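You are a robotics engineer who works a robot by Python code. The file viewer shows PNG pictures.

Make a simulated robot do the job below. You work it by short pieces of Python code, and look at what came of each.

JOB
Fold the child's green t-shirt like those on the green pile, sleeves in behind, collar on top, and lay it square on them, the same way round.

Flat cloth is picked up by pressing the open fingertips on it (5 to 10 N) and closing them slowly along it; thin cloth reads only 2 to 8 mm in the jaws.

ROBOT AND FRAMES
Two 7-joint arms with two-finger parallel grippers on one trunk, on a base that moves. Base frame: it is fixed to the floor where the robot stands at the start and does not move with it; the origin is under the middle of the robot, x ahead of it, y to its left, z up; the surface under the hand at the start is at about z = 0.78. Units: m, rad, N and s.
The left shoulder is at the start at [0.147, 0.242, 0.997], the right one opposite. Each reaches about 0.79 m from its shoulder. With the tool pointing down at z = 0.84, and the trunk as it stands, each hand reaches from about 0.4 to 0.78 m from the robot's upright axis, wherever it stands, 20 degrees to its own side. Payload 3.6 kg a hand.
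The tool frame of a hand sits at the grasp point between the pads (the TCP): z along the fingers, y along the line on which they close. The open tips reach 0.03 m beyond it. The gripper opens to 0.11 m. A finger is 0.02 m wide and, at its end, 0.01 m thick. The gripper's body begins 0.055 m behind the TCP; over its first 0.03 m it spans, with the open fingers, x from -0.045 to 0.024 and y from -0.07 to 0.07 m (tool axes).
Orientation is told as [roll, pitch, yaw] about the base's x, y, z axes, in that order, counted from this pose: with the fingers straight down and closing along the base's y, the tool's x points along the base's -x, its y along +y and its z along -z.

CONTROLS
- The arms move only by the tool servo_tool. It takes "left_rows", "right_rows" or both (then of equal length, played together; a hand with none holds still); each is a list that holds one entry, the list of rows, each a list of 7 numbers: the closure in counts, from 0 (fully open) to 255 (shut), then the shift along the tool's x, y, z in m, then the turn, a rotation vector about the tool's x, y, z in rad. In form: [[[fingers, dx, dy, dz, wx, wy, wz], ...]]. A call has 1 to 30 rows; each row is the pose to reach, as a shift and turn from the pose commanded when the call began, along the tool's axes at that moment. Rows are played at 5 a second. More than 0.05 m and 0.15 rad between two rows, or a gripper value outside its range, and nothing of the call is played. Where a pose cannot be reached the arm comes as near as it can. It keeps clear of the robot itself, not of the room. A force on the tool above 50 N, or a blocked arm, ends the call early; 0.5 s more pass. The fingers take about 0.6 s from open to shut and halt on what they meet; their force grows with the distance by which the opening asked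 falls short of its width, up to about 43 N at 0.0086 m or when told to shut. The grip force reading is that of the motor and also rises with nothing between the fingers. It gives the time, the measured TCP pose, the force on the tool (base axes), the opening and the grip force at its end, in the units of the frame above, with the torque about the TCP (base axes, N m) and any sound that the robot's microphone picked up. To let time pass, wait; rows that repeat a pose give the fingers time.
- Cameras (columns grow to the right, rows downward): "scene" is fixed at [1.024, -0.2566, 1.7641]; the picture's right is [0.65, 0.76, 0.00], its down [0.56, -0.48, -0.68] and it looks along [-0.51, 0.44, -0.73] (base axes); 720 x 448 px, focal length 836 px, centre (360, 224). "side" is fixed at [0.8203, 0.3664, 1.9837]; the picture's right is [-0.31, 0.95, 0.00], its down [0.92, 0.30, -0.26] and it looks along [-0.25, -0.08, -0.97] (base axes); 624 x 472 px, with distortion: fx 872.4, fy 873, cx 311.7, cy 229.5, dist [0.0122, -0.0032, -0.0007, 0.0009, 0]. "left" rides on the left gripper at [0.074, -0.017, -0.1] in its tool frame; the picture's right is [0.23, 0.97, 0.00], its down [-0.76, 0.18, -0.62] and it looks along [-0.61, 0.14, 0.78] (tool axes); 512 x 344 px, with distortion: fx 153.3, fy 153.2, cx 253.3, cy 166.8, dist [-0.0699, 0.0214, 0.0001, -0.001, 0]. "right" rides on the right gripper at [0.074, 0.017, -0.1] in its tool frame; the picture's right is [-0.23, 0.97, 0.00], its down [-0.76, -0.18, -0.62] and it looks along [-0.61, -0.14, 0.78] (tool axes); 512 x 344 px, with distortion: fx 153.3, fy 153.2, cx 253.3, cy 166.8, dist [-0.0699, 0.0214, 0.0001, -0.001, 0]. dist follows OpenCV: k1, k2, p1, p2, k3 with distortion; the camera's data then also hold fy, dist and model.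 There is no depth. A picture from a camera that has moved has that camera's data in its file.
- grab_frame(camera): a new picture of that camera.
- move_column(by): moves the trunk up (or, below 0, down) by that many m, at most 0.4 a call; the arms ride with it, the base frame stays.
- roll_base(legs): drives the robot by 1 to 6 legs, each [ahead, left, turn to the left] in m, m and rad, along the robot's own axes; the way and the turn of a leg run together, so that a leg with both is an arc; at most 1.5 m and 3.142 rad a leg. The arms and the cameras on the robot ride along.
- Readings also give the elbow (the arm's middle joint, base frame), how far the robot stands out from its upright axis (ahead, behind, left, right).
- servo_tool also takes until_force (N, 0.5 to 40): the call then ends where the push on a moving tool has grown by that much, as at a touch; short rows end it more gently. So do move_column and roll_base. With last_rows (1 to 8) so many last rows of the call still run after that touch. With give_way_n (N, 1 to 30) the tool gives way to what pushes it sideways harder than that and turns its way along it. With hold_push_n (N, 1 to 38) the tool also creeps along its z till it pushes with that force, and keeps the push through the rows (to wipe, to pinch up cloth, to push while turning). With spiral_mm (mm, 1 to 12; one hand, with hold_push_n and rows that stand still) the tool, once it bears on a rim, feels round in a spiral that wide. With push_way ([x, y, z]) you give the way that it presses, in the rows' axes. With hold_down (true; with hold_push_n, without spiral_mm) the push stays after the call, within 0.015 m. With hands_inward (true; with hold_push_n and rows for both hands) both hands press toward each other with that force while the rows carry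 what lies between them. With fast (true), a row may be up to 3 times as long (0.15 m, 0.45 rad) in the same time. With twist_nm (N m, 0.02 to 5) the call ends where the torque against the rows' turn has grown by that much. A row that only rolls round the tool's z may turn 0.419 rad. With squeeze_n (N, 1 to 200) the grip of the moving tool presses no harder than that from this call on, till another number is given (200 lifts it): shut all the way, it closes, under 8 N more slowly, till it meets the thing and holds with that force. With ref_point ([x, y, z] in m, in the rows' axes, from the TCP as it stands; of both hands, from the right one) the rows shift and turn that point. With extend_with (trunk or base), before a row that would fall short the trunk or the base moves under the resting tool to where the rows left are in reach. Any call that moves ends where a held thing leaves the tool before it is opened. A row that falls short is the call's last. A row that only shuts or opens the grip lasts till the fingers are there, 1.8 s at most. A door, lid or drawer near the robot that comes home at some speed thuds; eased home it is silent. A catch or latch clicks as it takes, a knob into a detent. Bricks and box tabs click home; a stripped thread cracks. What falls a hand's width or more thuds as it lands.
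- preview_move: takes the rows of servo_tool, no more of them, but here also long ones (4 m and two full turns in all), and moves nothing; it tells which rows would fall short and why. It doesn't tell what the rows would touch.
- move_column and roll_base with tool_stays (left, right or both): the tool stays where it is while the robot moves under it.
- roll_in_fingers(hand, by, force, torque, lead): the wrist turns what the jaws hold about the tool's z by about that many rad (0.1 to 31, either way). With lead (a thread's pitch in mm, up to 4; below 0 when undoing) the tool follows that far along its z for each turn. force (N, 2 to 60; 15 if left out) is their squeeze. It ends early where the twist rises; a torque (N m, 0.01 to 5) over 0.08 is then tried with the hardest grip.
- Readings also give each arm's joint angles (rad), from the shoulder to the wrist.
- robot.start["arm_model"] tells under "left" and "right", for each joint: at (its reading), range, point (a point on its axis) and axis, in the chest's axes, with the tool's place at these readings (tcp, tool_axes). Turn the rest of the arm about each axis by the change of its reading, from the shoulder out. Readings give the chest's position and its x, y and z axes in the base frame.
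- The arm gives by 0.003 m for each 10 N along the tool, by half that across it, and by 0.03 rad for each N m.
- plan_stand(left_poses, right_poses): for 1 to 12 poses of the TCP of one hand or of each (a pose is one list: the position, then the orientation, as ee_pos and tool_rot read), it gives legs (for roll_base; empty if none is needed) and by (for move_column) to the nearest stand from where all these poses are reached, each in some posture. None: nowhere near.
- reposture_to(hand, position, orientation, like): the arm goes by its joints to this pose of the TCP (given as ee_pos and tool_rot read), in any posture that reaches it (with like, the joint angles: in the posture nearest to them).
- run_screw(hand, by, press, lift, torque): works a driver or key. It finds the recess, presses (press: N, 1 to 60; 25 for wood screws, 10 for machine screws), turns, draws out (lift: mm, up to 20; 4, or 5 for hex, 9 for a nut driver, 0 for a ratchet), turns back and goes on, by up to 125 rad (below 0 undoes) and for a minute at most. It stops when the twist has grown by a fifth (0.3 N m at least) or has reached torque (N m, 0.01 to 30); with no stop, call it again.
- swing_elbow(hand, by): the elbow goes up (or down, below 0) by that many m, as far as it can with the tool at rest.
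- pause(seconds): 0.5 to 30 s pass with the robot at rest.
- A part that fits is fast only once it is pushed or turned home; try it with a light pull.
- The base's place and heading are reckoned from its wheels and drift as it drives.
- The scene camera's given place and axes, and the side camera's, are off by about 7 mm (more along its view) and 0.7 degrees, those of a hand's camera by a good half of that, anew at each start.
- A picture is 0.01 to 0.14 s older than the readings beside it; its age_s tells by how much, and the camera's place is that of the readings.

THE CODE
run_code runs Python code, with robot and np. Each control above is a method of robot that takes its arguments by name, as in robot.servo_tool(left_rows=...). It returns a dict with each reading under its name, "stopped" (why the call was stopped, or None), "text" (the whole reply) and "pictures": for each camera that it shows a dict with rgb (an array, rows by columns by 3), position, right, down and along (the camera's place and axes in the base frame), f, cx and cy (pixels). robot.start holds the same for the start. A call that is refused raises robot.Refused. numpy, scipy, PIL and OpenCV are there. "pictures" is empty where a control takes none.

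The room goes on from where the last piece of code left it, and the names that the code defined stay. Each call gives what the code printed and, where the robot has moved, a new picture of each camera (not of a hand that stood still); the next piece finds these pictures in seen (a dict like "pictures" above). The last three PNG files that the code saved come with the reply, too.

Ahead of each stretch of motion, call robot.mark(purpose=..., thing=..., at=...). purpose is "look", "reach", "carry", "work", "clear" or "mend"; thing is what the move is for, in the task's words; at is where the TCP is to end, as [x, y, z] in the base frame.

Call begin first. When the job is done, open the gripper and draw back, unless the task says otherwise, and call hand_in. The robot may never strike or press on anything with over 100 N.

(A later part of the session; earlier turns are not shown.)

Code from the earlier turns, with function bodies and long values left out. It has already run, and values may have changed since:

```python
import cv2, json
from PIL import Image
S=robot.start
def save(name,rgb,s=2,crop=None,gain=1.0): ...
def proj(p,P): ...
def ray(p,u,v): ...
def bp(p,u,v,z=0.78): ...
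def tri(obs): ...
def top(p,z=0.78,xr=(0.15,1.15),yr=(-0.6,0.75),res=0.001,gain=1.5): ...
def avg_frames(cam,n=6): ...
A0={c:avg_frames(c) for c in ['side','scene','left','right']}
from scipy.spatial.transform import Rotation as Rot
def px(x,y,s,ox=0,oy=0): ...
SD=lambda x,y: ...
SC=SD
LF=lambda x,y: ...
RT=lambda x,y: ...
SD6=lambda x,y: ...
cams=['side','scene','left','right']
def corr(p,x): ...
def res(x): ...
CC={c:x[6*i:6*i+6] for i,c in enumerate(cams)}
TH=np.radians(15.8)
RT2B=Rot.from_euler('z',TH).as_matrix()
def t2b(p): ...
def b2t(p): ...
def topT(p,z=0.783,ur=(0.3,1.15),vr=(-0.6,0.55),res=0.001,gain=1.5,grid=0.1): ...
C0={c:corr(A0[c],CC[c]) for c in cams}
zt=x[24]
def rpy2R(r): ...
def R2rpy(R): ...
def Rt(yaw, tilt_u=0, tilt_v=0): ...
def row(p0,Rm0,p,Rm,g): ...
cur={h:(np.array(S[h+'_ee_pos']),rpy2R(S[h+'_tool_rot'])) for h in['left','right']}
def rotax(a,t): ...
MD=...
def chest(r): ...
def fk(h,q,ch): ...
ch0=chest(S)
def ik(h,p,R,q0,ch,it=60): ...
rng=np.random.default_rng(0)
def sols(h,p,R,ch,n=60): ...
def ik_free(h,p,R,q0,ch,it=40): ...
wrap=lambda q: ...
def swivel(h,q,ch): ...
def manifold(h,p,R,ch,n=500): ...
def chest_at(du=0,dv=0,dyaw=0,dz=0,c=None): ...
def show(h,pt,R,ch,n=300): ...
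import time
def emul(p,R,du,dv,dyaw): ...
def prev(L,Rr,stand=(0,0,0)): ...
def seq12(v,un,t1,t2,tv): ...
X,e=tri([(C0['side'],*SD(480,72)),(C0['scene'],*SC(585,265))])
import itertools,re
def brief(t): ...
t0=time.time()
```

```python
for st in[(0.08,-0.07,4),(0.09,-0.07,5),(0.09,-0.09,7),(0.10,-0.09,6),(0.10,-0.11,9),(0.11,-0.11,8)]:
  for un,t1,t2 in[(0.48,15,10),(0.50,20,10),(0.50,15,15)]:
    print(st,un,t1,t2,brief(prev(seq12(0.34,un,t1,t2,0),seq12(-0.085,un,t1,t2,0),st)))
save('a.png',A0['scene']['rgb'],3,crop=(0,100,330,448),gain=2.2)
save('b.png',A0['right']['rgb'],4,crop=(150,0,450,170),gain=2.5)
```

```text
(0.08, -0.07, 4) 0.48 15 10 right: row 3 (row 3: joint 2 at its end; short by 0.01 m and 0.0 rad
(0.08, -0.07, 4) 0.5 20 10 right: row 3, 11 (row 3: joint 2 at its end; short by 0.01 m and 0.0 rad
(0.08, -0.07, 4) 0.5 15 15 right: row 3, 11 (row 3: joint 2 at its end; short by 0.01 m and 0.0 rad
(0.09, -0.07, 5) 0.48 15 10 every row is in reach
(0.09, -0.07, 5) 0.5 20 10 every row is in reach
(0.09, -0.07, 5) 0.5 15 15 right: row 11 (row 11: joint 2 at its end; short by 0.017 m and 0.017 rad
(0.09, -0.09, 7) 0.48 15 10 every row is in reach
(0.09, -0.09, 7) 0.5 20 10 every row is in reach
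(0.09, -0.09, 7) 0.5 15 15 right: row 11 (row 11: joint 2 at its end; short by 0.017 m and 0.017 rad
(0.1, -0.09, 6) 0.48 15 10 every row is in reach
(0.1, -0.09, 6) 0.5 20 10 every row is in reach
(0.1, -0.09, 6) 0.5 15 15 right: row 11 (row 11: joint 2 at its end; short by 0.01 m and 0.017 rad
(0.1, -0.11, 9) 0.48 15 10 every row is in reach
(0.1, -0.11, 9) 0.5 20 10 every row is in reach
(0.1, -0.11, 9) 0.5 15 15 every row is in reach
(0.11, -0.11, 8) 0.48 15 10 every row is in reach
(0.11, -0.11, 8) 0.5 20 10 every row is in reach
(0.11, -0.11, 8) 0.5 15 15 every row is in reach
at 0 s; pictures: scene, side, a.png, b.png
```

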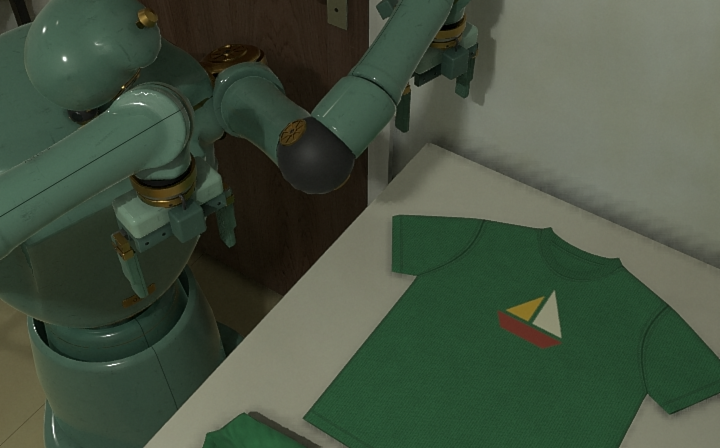

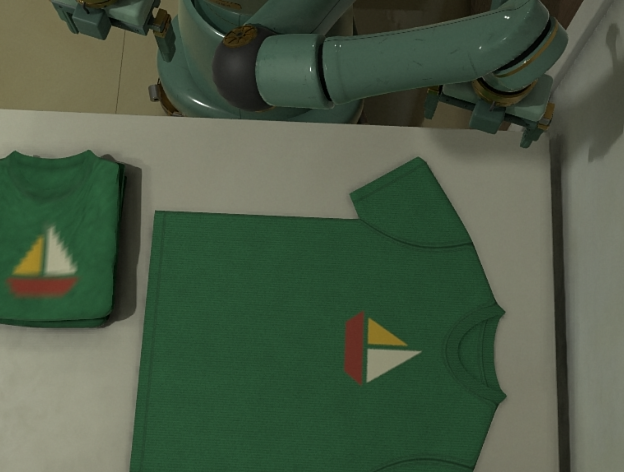

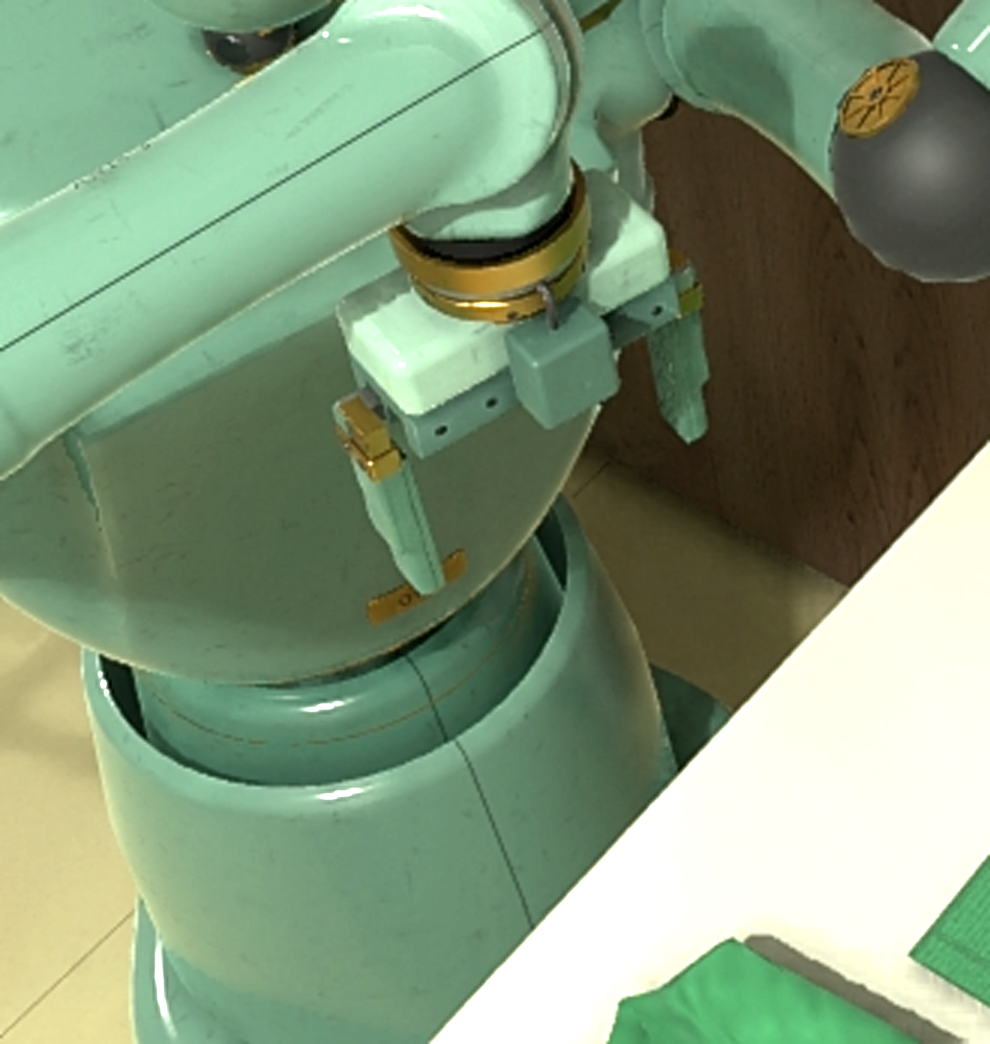

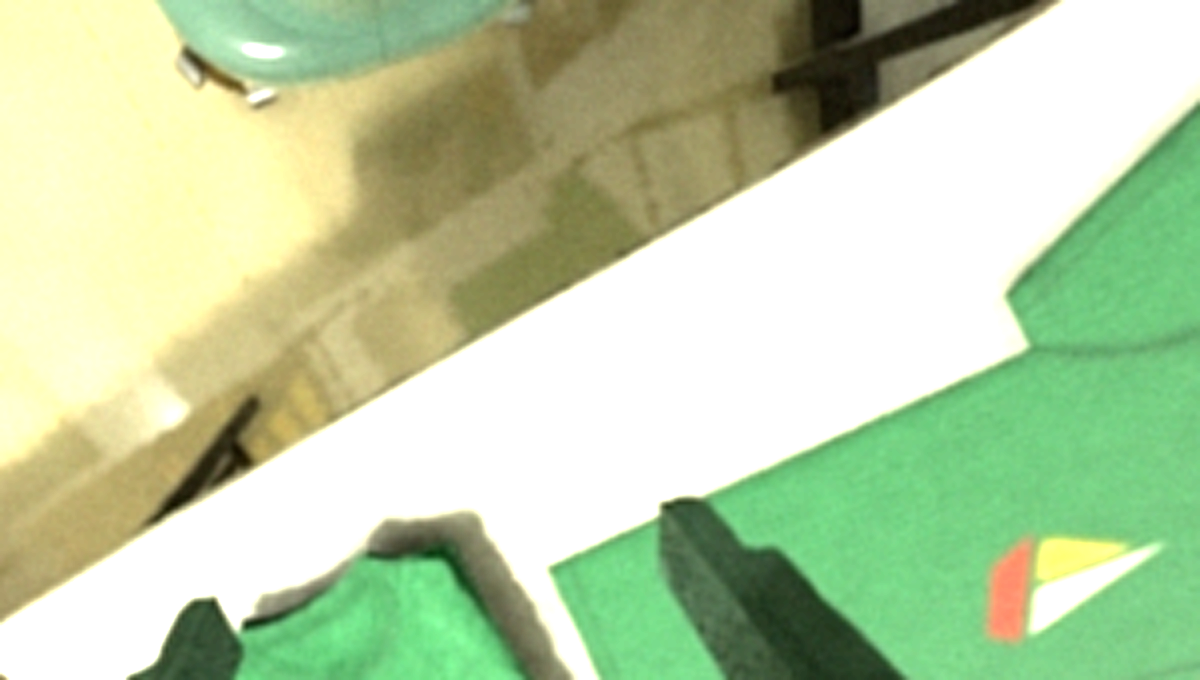

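```python
last=S
def upd(r):
    global last
    last=r
    for h in['left','right']:
        if h+'_ee_pos' in r: cur[h]=(np.array(r[h+'_ee_pos']),rpy2R(r[h+'_tool_rot']))
    return r
def rep(r):
    print('t',r['time'],'stopped',r['stopped'])
    for h in['left','right']:
        if h+'_ee_pos' not in r: continue
        R=RT2B.T@cur[h][1]
        print(h,'uvz',b2t(cur[h][0]).round(4),'z',R[:,2].round(2),'x',R[:,0].round(2),'F',b2t(r[h+'_wrist_force']).round(1),'w',r[h+'_width'],'g',r[h+'_grasp_force'],'q',r[h+'_joint angles'],'elb',b2t(r[h+'_elbow']).round(3))
def drive_to(u,v,head,**kw):
    x,y,th=last['robot x, y, heading']; tgt=t2b([u,v,0])[:2]; dth=TH+np.radians(head)-th
    d=tgt-np.array([x,y]); a=-(th+dth/2); d=np.array([[np.cos(a),-np.sin(a)],[np.sin(a),np.cos(a)]])@d
    if abs(dth)>1e-4: d*= (dth/2)/np.sin(dth/2)
    return upd(robot.roll_base(legs=[[float(d[0]),float(d[1]),float(dth)]],**kw))
robot.mark(purpose='reach',thing="child's green t-shirt",at=list(map(float,t2b([0.624,0.338,0.816]))))
r=drive_to(0.10,-0.10,-8.0); rep(r); print(r['text'])
```

```text
t 2.5 stopped None
left uvz [0.5266 0.2756 1.0187] z [ 0.    0.01 -1.  ] x [-0.99  0.15  0.  ] F [0.1 0.1 0. ] w 0.11 g 0.1 q [2.234, -0.314, 1.096, 2.049, 0.093, 2.438, 0.298] elb [0.552 0.007 1.1  ]
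right uvz [ 0.5048 -0.1689  1.04  ] z [-0.01 -0.   -1.  ] x [-0.99  0.14  0.01] F [-0.1  0.3  0.3] w 0.11 g 0.1 q [2.576, 0.265, -1.485, 1.782, -1.595, 2.058, -2.258] elb [ 0.444 -0.448  1.184]
time: 2.5
left_ee_pos: [0.4317, 0.4086, 1.0187]
left_tool_rot: [0.009, 0.0, 0.129]
left_wrist_force: [0.1, 0.1, 0.0]
left_torque: [-0.01, 0.01, 0.0]
left_width: 0.11
left_grasp_force: 0.1
left_joint angles: [2.234, -0.314, 1.096, 2.049, 0.093, 2.438, 0.298]
left_elbow: [0.5291, 0.1571, 1.1]
right_ee_pos: [0.5317, -0.0251, 1.04]
right_tool_rot: [-0.002, 0.006, 0.136]
right_wrist_force: [-0.2, 0.3, 0.3]
right_torque: [-0.04, -0.03, 0.0]
right_width: 0.11
right_grasp_force: 0.1
right_joint angles: [2.576, 0.265, -1.485, 1.782, -1.595, 2.058, -2.258]
right_elbow: [0.549, -0.3099, 1.1841]
trunk travel left (down, up): [-0.117, 0.646]
robot x, y, heading: [0.1191, -0.0695, 0.134]
stands out: [0.51, 0.29, 0.5, 0.35]
chest position: [0.2485, -0.0522, 1.0037]
chest axes: [[0.9263, 0.1244, -0.3558], [-0.1332, 0.9911, -0.0001], [0.3526, 0.0475, 0.9346]]
at 3 s; pictures: scene, right, left, side
```

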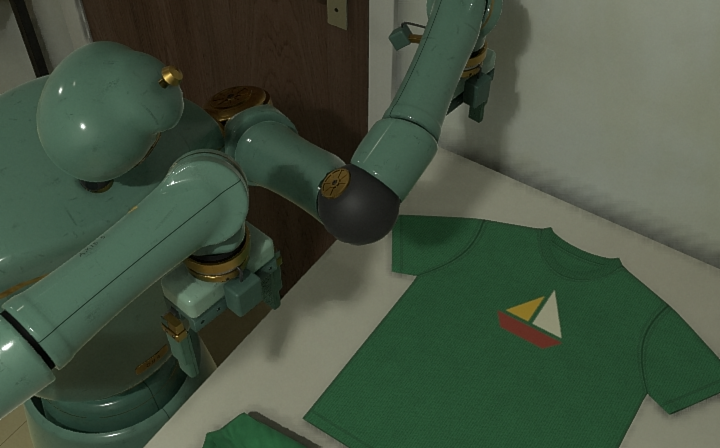

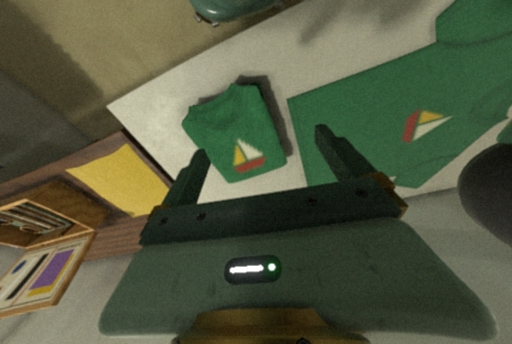

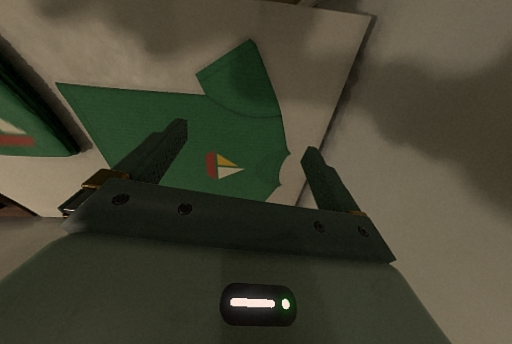

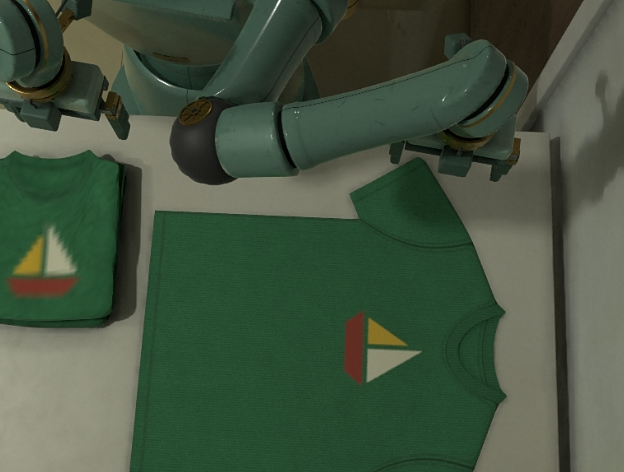

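```python
A1={c:avg_frames(c) for c in cams}
save('a.png',A1['scene']['rgb'],6,crop=(370,0,530,140),gain=2.2)
save('b.png',A1['side']['rgb'],5,crop=(380,10,624,200),gain=2.2)
# hand camera corrections carried in camera axes
def mount(c,x):
    p=A0[c];B=np.array([p['right'],p['down'],p['along']]); return np.r_[B@x[:3],B@x[3:]]
MC={c:mount(c,CC[c]) for c in['left','right']}
def cal(c,p):
    if c in('side','scene'): return corr(p,CC[c])
    B=np.array([p['right'],p['down'],p['along']]); return corr(p,np.r_[B.T@MC[c][:3],B.T@MC[c][3:]])
Image.fromarray(np.hstack([topT(cal('right',A1['right']),0.816,ur=(0.42,0.78),vr=(-0.40,-0.1),res=0.0006,grid=0.05),topT(cal('left',A1['left']),zt,ur=(0.42,0.78),vr=(-0.15,0.5),res=0.0006,grid=0.05)])).save('c.png')
```

```text
at 3 s; pictures: a.png, b.png, c.png
```

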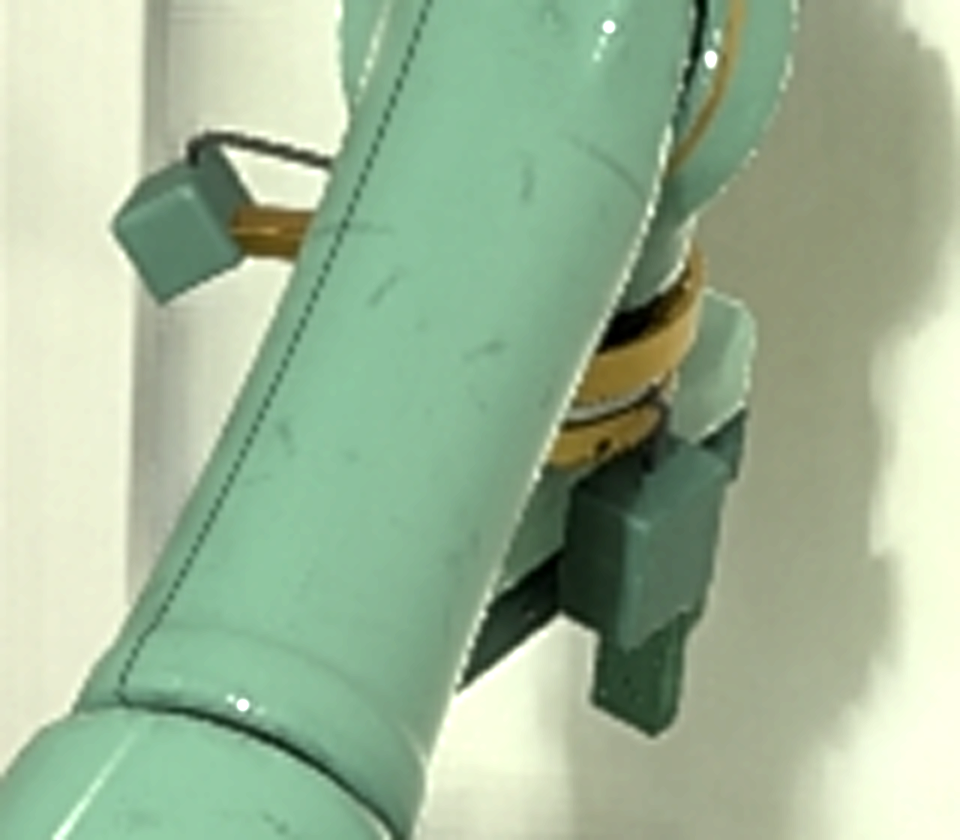

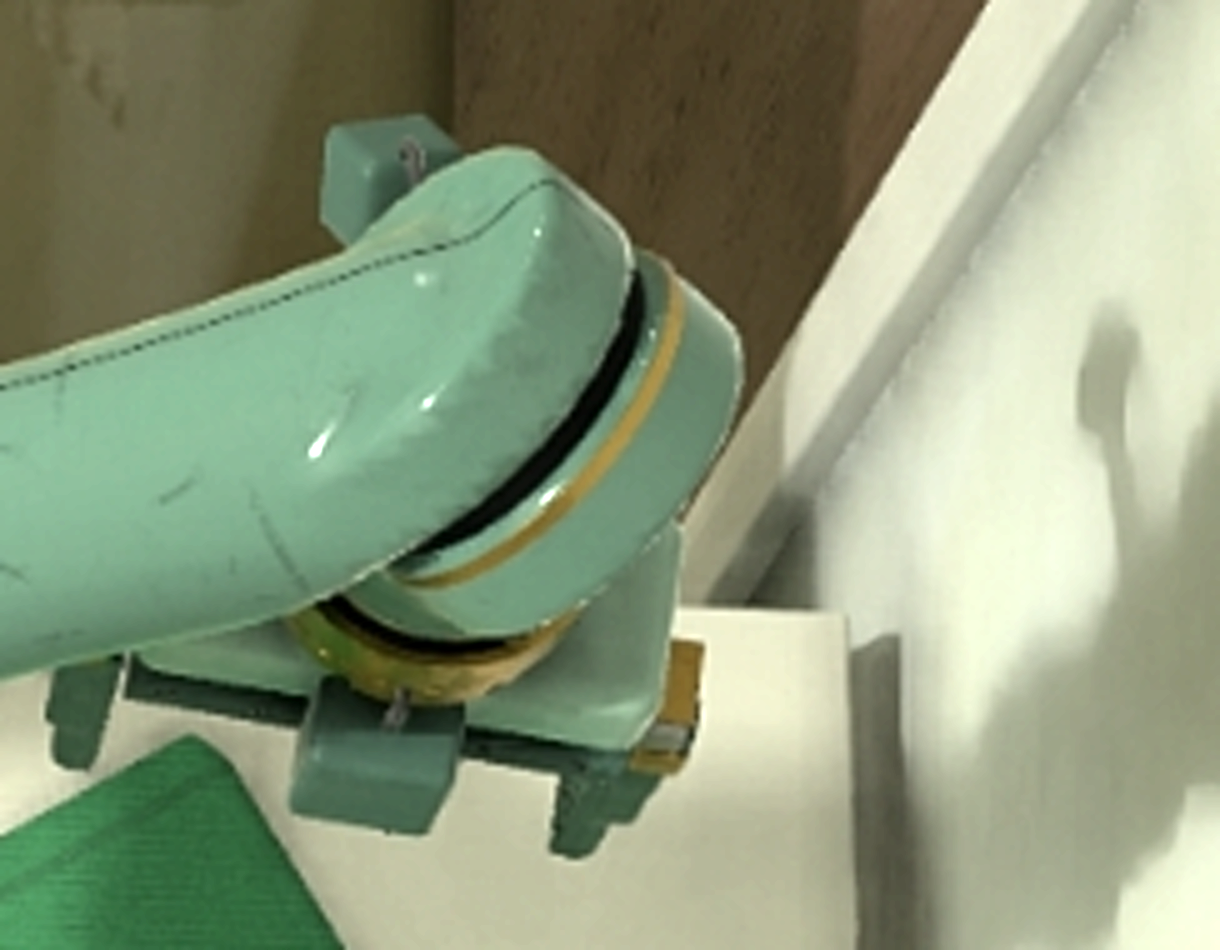

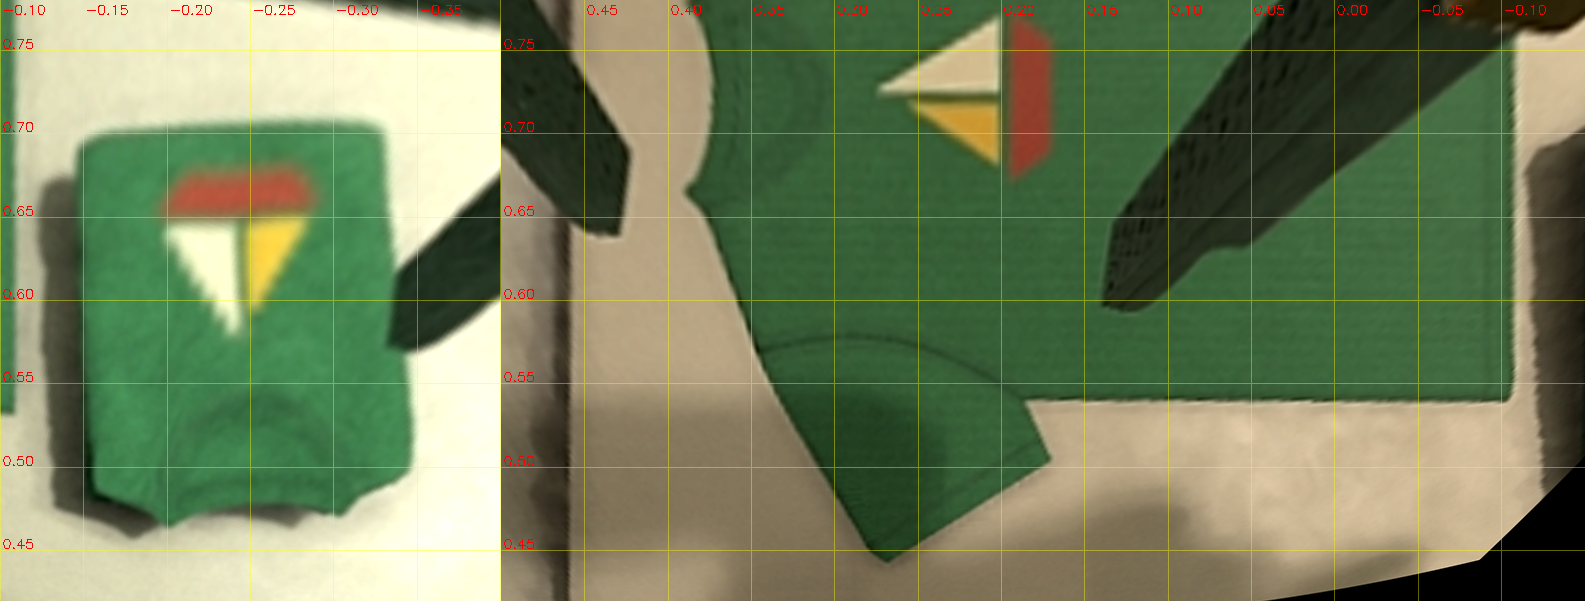

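```python
X,e=tri([(cal('scene',A1['scene']),388.0,37.6),(cal('side',A1['side']),445.2,35.2)]); print('cam corner in tool',(cur['left'][1].T@(X-cur['left'][0])).round(3),e)
from scipy.interpolate import PchipInterpolator
from scipy.spatial.transform import Slerp
def cnt(w): return float(np.clip(255*(1-w/0.11),0,255))
G={'left':0.,'right':0.}
def mkrows(W,n,ease=0.3,knots=None):
    # W: {hand:[(uvz,R,counts),...]} waypoints after the present pose
    seqs={h:[(b2t(cur[h][0]),cur[h][1],G[h])]+[(np.array(p,float),R,g) for p,R,g in w] for h,w in W.items()}
    m=len(next(iter(seqs.values())))
    if knots is None:
        L=[max(max(np.linalg.norm(s[i+1][0]-s[i][0]),Rot.from_matrix(s[i][1].T@s[i+1][1]).magnitude()/3,0.005) for s in seqs.values()) for i in range(m-1)]
        knots=np.r_[0,np.cumsum(L)]
    knots=np.array(knots,float)/knots[-1]
    tt=(np.arange(n)+0.5)/n; vel=np.minimum(1,np.minimum(tt,1-tt)/max(ease,1e-6)*0.8+0.2); ss=np.cumsum(vel)/vel.sum(); ss[-1]=1
    out={};ab={}
    for h,s in seqs.items():
        P=PchipInterpolator(knots,np.array([a[0] for a in s]))(ss)
        Rs=Slerp(knots,Rot.from_matrix(np.array([a[1] for a in s])))(np.clip(ss,0,1)).as_matrix()
        gs=np.interp(ss,knots,[a[2] for a in s])
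        out[h+'_rows']=[[row(*cur[h],t2b(p),R,round(g)) for p,R,g in zip(P,Rs,gs)]]; ab[h]=P
    return out,ab
def steps(kw):
    o=[]
    for k,v in kw.items():
        a=np.vstack([np.zeros(7),np.array(v[0])]); Rr=Rot.from_rotvec(a[:,4:])
        o.append((k,round(float(np.linalg.norm(np.diff(a[:,1:4],axis=0),axis=1).max()),3),round(float((Rr[:-1].inv()*Rr[1:]).magnitude().max()),3)))
    return o
def go(W,n,ease=0.3,knots=None,dry=False,force=False,**opt):
    kw,ab=mkrows(W,n,ease,knots); t=robot.preview_move(**kw)['text']; print(steps(kw),t)
    if dry: return ab
    if 'every row is in reach' not in t and not force: raise RuntimeError('not played')
    r=upd(robot.servo_tool(**kw,**opt))
    for h in W: G[h]=kw[h+'_rows'][0][-1][0]
    rep(r); return r
VL,VR=0.338,-0.085
g0=cnt(0.052)
robot.mark(purpose='reach',thing="child's green t-shirt, near fold line",at=list(map(float,t2b([0.624,VL,0.816]))))
r=go({'left':[([0.615,VL-0.012,0.915],Rt(-80),g0),([0.624,VL,0.85],Rt(-90),g0)],
      'right':[([0.612,VR-0.008,0.915],Rt(-80),g0),([0.624,VR,0.85],Rt(-90),g0)]},14,ease=0.2)
```

```text
cam corner in tool [ 0.089 -0.033 -0.114] [np.float64(0.00015412022328187722), np.float64(0.00015412022328185968)]
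[('left_rows', 0.029, 0.123), ('right_rows', 0.029, 0.124)] every row is in reach
t 6.9 stopped None
left uvz [0.6244 0.3383 0.8494] z [-0. -0. -1.] x [-0.  1. -0.] F [-0.1 -0.2  0.3] w 0.053 g 0.1 q [1.749, -0.113, 1.25, 1.829, 0.728, 2.454, -0.899] elb [0.582 0.067 0.949]
right uvz [ 0.6242 -0.0849  0.8502] z [-0.  0. -1.] x [-0.  1.  0.] F [-0.3  0.1  0.1] w 0.053 g 0.0 q [2.166, -0.07, -1.71, 1.384, -1.857, 1.763, -0.838] elb [ 0.514 -0.352  1.064]
at 7 s; pictures: scene, right, left, side
```

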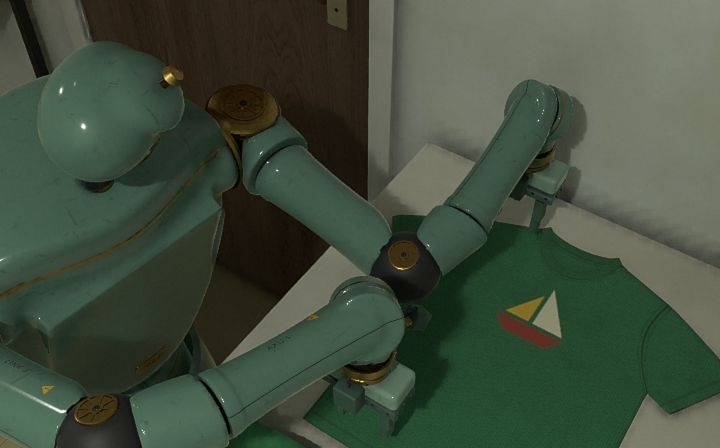

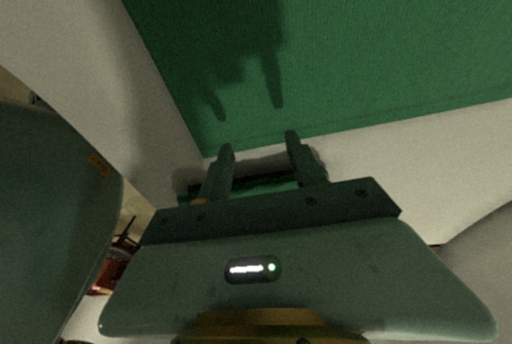

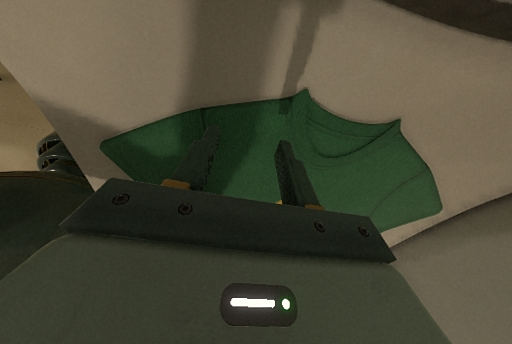

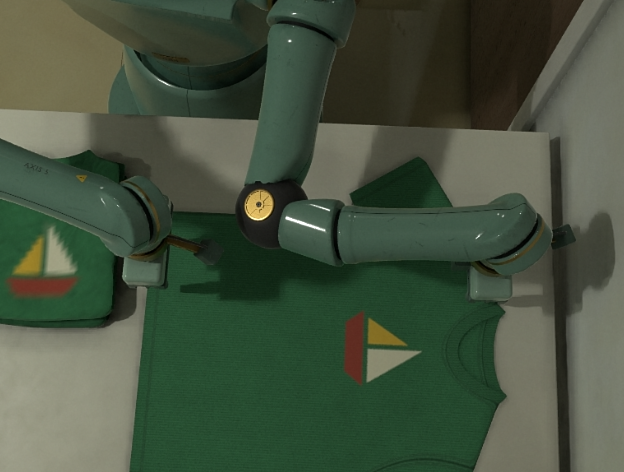

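```python
A2={c:avg_frames(c) for c in ['left','right']}
save('a.png',A2['left']['rgb'],4,crop=(80,50,460,260),gain=2.2)
def mk(im,pts,ur,vr,res):
    for u,v in pts: cv2.drawMarker(im,(int((vr[1]-v)/res),int((ur[1]-u)/res)),(255,0,255),cv2.MARKER_CROSS,12,1)
    return im
ur=(0.42,0.84)
a=mk(topT(cal('left',A2['left']),zt,ur=ur,vr=(0.15,0.5),res=0.0005,grid=0.05,gain=2),[(0.624,VL)],ur,(0.15,0.5),0.0005)
b=mk(topT(cal('right',A2['right']),zt,ur=ur,vr=(-0.2,0.1),res=0.0005,grid=0.05),[(0.624,VR)],ur,(-0.2,0.1),0.0005)
Image.fromarray(np.hstack([a,b])).save('b.png')
save('c.png',A2['right']['rgb'],4,crop=(130,70,400,230),gain=1.8)
```

```text
at 7 s; pictures: a.png, b.png, c.png
```

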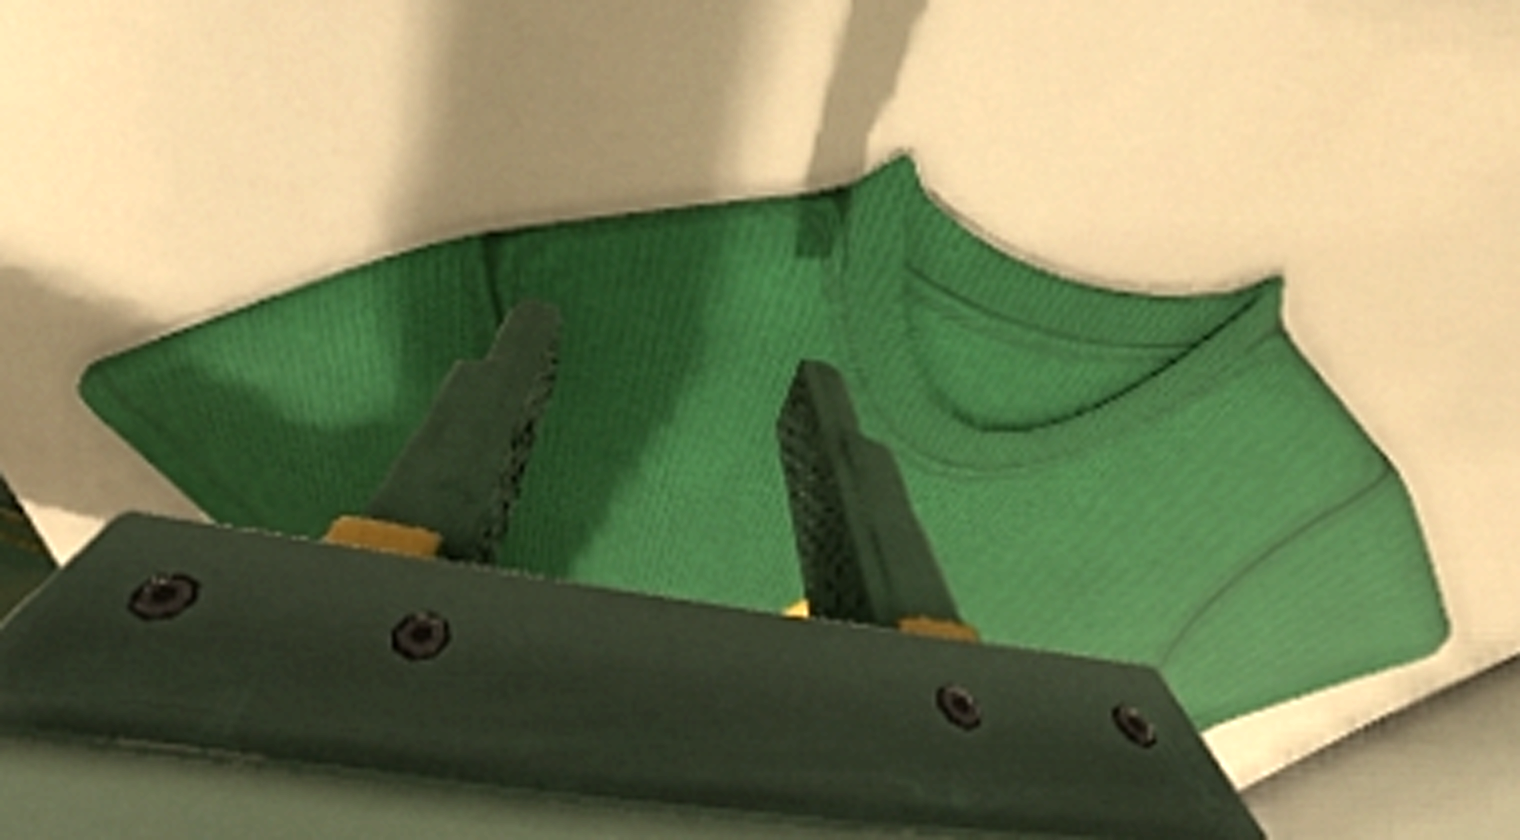

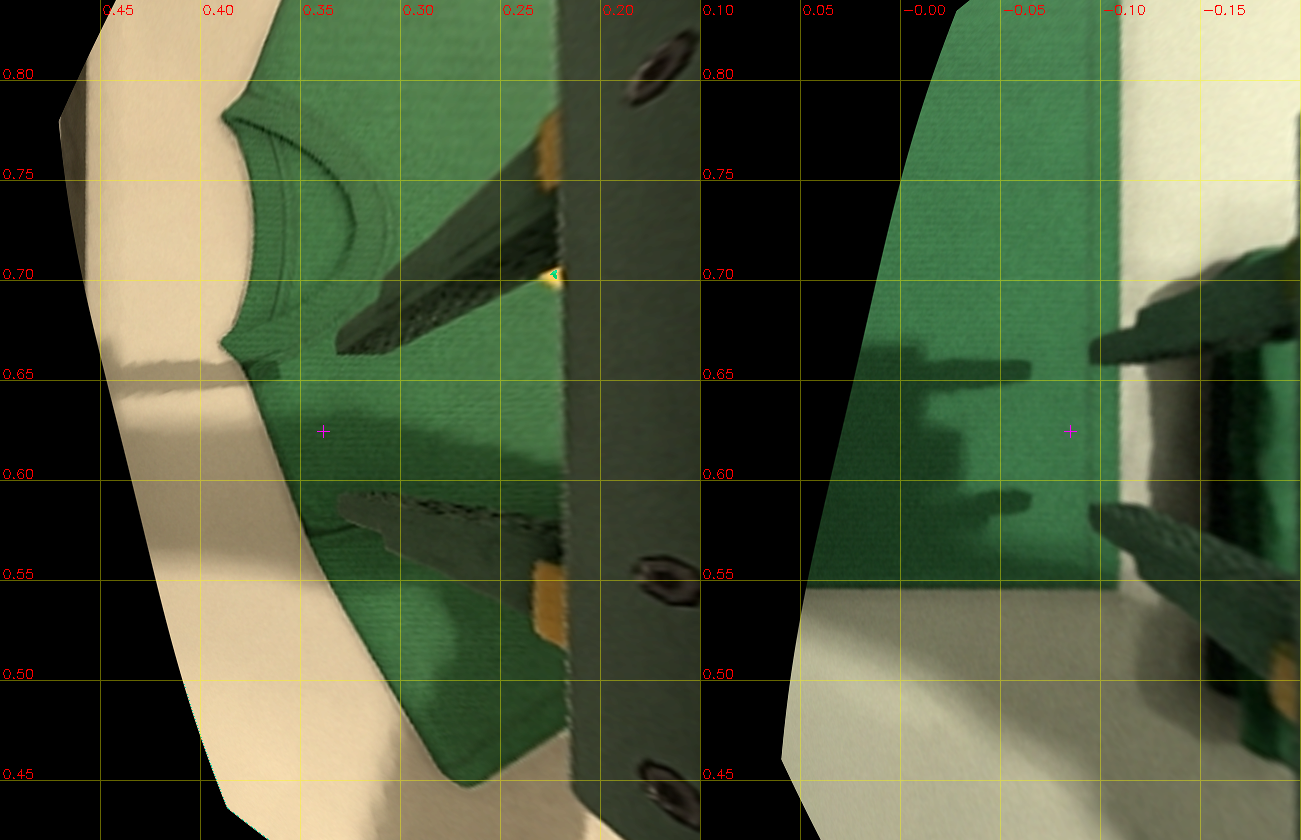

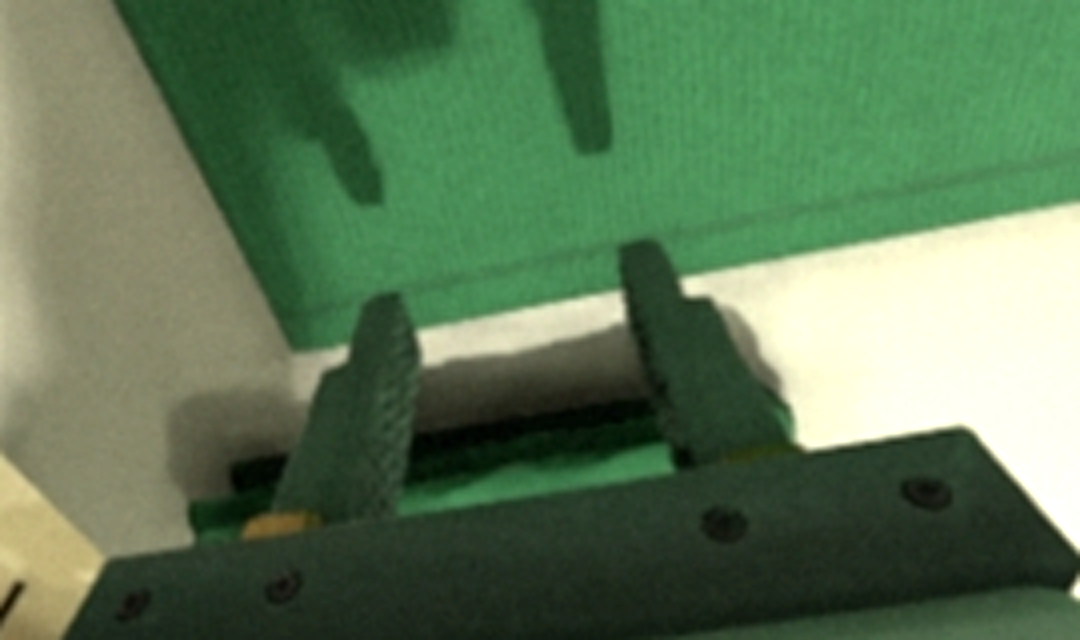

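```python
r=upd(robot.swing_elbow(hand='left',by=0.16)); rep(r); print(r['text'].split('\n')[0]); print(swivel('left',r['left_joint angles'],chest(r)))
print(prev(seq12(VL,0.49,20,12,0)[1:],seq12(VR,0.49,20,12,0)[1:]))
```

```text
t 8.4 stopped None
left uvz [0.6246 0.3379 0.8495] z [-0. -0. -1.] x [ 0.  1. -0.] F [0.2 0.1 0.1] w 0.053 g 0.1 q [2.318, -0.134, 1.82, 1.827, 0.782, 1.552, -0.344] elb [0.565 0.064 1.109]
right uvz [ 0.6245 -0.0848  0.8495] z [-0.  0. -1.] x [-0.  1.  0.] F [0.1 0.2 0.1] w 0.053 g 0.0 q [2.162, -0.072, -1.712, 1.382, -1.857, 1.759, -0.84] elb [ 0.514 -0.352  1.064]
time: 8.4
293.72956342960947
every row is in reach
at 8 s; pictures: scene, side
```

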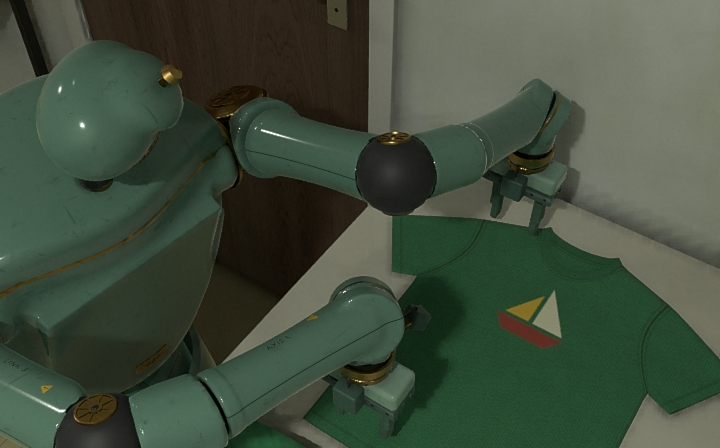

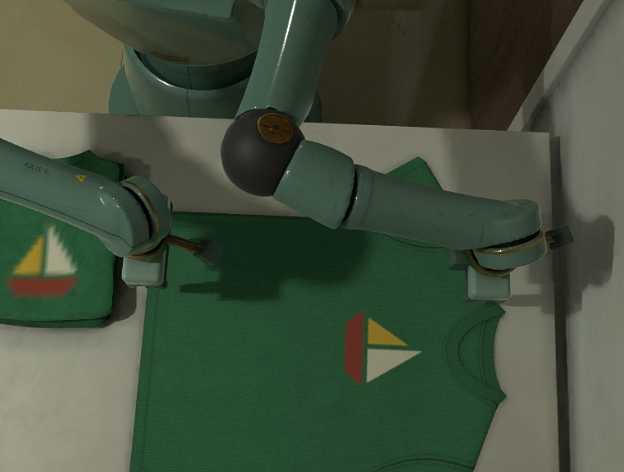

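```python
r=go({'left':[([0.6255,VL+0.001,0.83],Rt(-90),g0),([0.6255,VL+0.001,0.803],Rt(-90),g0)],
      'right':[([0.6255,VR,0.83],Rt(-90),g0),([0.6255,VR,0.803],Rt(-90),g0)]},10,ease=0.01,until_force=3)
print(r['text'])
```

```text
[('left_rows', 0.005, 0.001), ('right_rows', 0.005, 0.001)] every row is in reach
t 10.8 stopped stopped in row 9 (left hand): the force on the tool changed by as much as was asked; the commanded pose now lies on the row's line, as far along as the tool got
left uvz [0.6258 0.3391 0.8167] z [ 0.01  0.   -1.  ] x [0. 1. 0.] F [ 0.3 -0.1  1.4] w 0.052 g 0.2 q [2.243, -0.124, 1.848, 1.836, 0.894, 1.506, -0.361] elb [0.573 0.066 1.086]
right uvz [ 0.6255 -0.0849  0.8149] z [-0. -0. -1.] x [ 0.  1. -0.] F [-0.3 -0.   0.4] w 0.053 g 0.0 q [2.1, -0.079, -1.747, 1.384, -1.89, 1.703, -0.799] elb [ 0.518 -0.35   1.044]
time: 10.8
left_ee_pos: [0.5098, 0.4967, 0.8167]
left_tool_rot: [0.008, 0.002, -1.297]
left_wrist_force: [0.3, 0.0, 1.4]
left_torque: [0.03, -0.01, 0.0]
left_width: 0.052
left_grasp_force: 0.2
left_joint angles: [2.243, -0.124, 1.848, 1.836, 0.894, 1.506, -0.361]
left_elbow: [0.533, 0.2191, 1.086]
right_ee_pos: [0.625, 0.0886, 0.8149]
right_tool_rot: [0.0, -0.002, -1.297]
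right_wrist_force: [-0.3, -0.1, 0.4]
right_torque: [0.02, -0.05, -0.01]
right_width: 0.053
right_grasp_force: 0.0
right_joint angles: [2.1, -0.079, -1.747, 1.384, -1.89, 1.703, -0.799]
right_elbow: [0.594, -0.196, 1.0439]
left joints allow a turn about the tool's z of: [3.84, -4.014]
right joints allow a turn about the tool's z of: [4.189, -2.094]
trunk travel left (down, up): [-0.118, 0.645]
robot x, y, heading: [0.119, -0.0695, 0.132]
stands out: [0.58, 0.29, 0.61, 0.3]
chest position: [0.2482, -0.0522, 1.0046]
chest axes: [[0.9266, 0.1244, -0.3549], [-0.1331, 0.9911, 0.0], [0.3517, 0.0473, 0.9349]]
stopped in row 9 (left hand): the force on the tool changed by as much as was asked; the commanded pose now lies on the row's line, as far along as the tool got
at 11 s; pictures: scene, right, left, side
```

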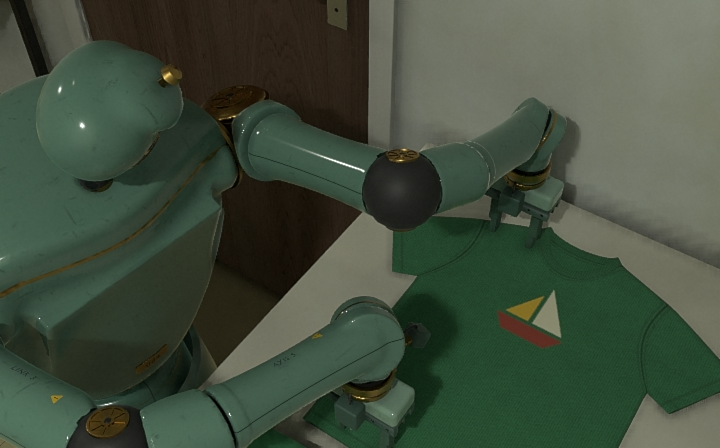

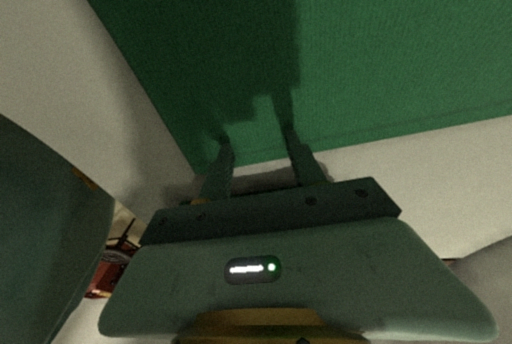

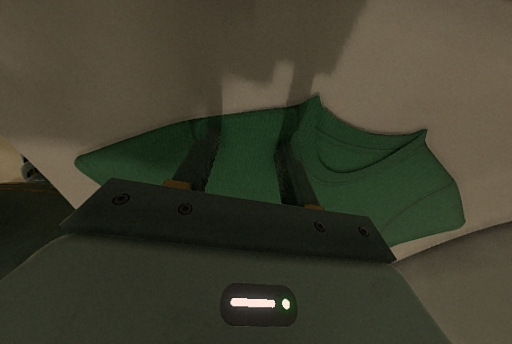

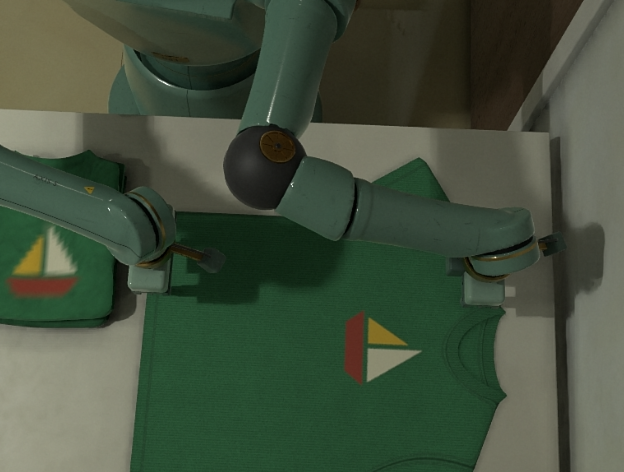

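```python
def pinch(hands,push=7.5,nwait=5,nclose=10):
    kw={}
    for h in hands:
        gs=[G[h]]*nwait+list(np.round(np.linspace(G[h],255,nclose+1)[1:]))+[255]*2
        kw[h+'_rows']=[[[float(g),0,0,0,0,0,0] for g in gs]]
    r=upd(robot.servo_tool(hold_push_n=push,**kw))
    for h in hands: G[h]=255.
    rep(r); return r
def handpics(gl=2.2,gr=1.8,crop=(110,40,420,230)):
    a=avg_frames('left',3)['rgb'];b=avg_frames('right',4)['rgb']
    save('a.png',a,4,crop=crop,gain=gl); save('b.png',b,4,crop=crop,gain=gr)
robot.mark(purpose='work',thing="child's green t-shirt: fold the near side and sleeve in behind",at=list(map(float,t2b([0.49,VL,0.82]))))
r=pinch(['left','right']); print(r['text'].split('\n')[-1]); handpics()
```

```text
t 24.3 stopped None
left uvz [0.6253 0.3388 0.8162] z [ 0.  0. -1.] x [-0.  1.  0.] F [-0.1  0.   7.8] w 0.0042 g 29.2 q [2.236, -0.126, 1.847, 1.831, 0.89, 1.511, -0.356] elb [0.574 0.065 1.083]
right uvz [ 0.6246 -0.0848  0.8092] z [ 0.  0. -1.] x [0. 1. 0.] F [-0.5  0.9  7.6] w 0.0066 g 5.2 q [2.086, -0.075, -1.752, 1.391, -1.897, 1.684, -0.782] elb [ 0.519 -0.352  1.04 ]
chest axes: [[0.9269, 0.1247, -0.3539], [-0.1331, 0.9911, 0.0004], [0.3508, 0.0467, 0.9353]]
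at 24 s; pictures: scene, right, left, side, a.png, b.png
```

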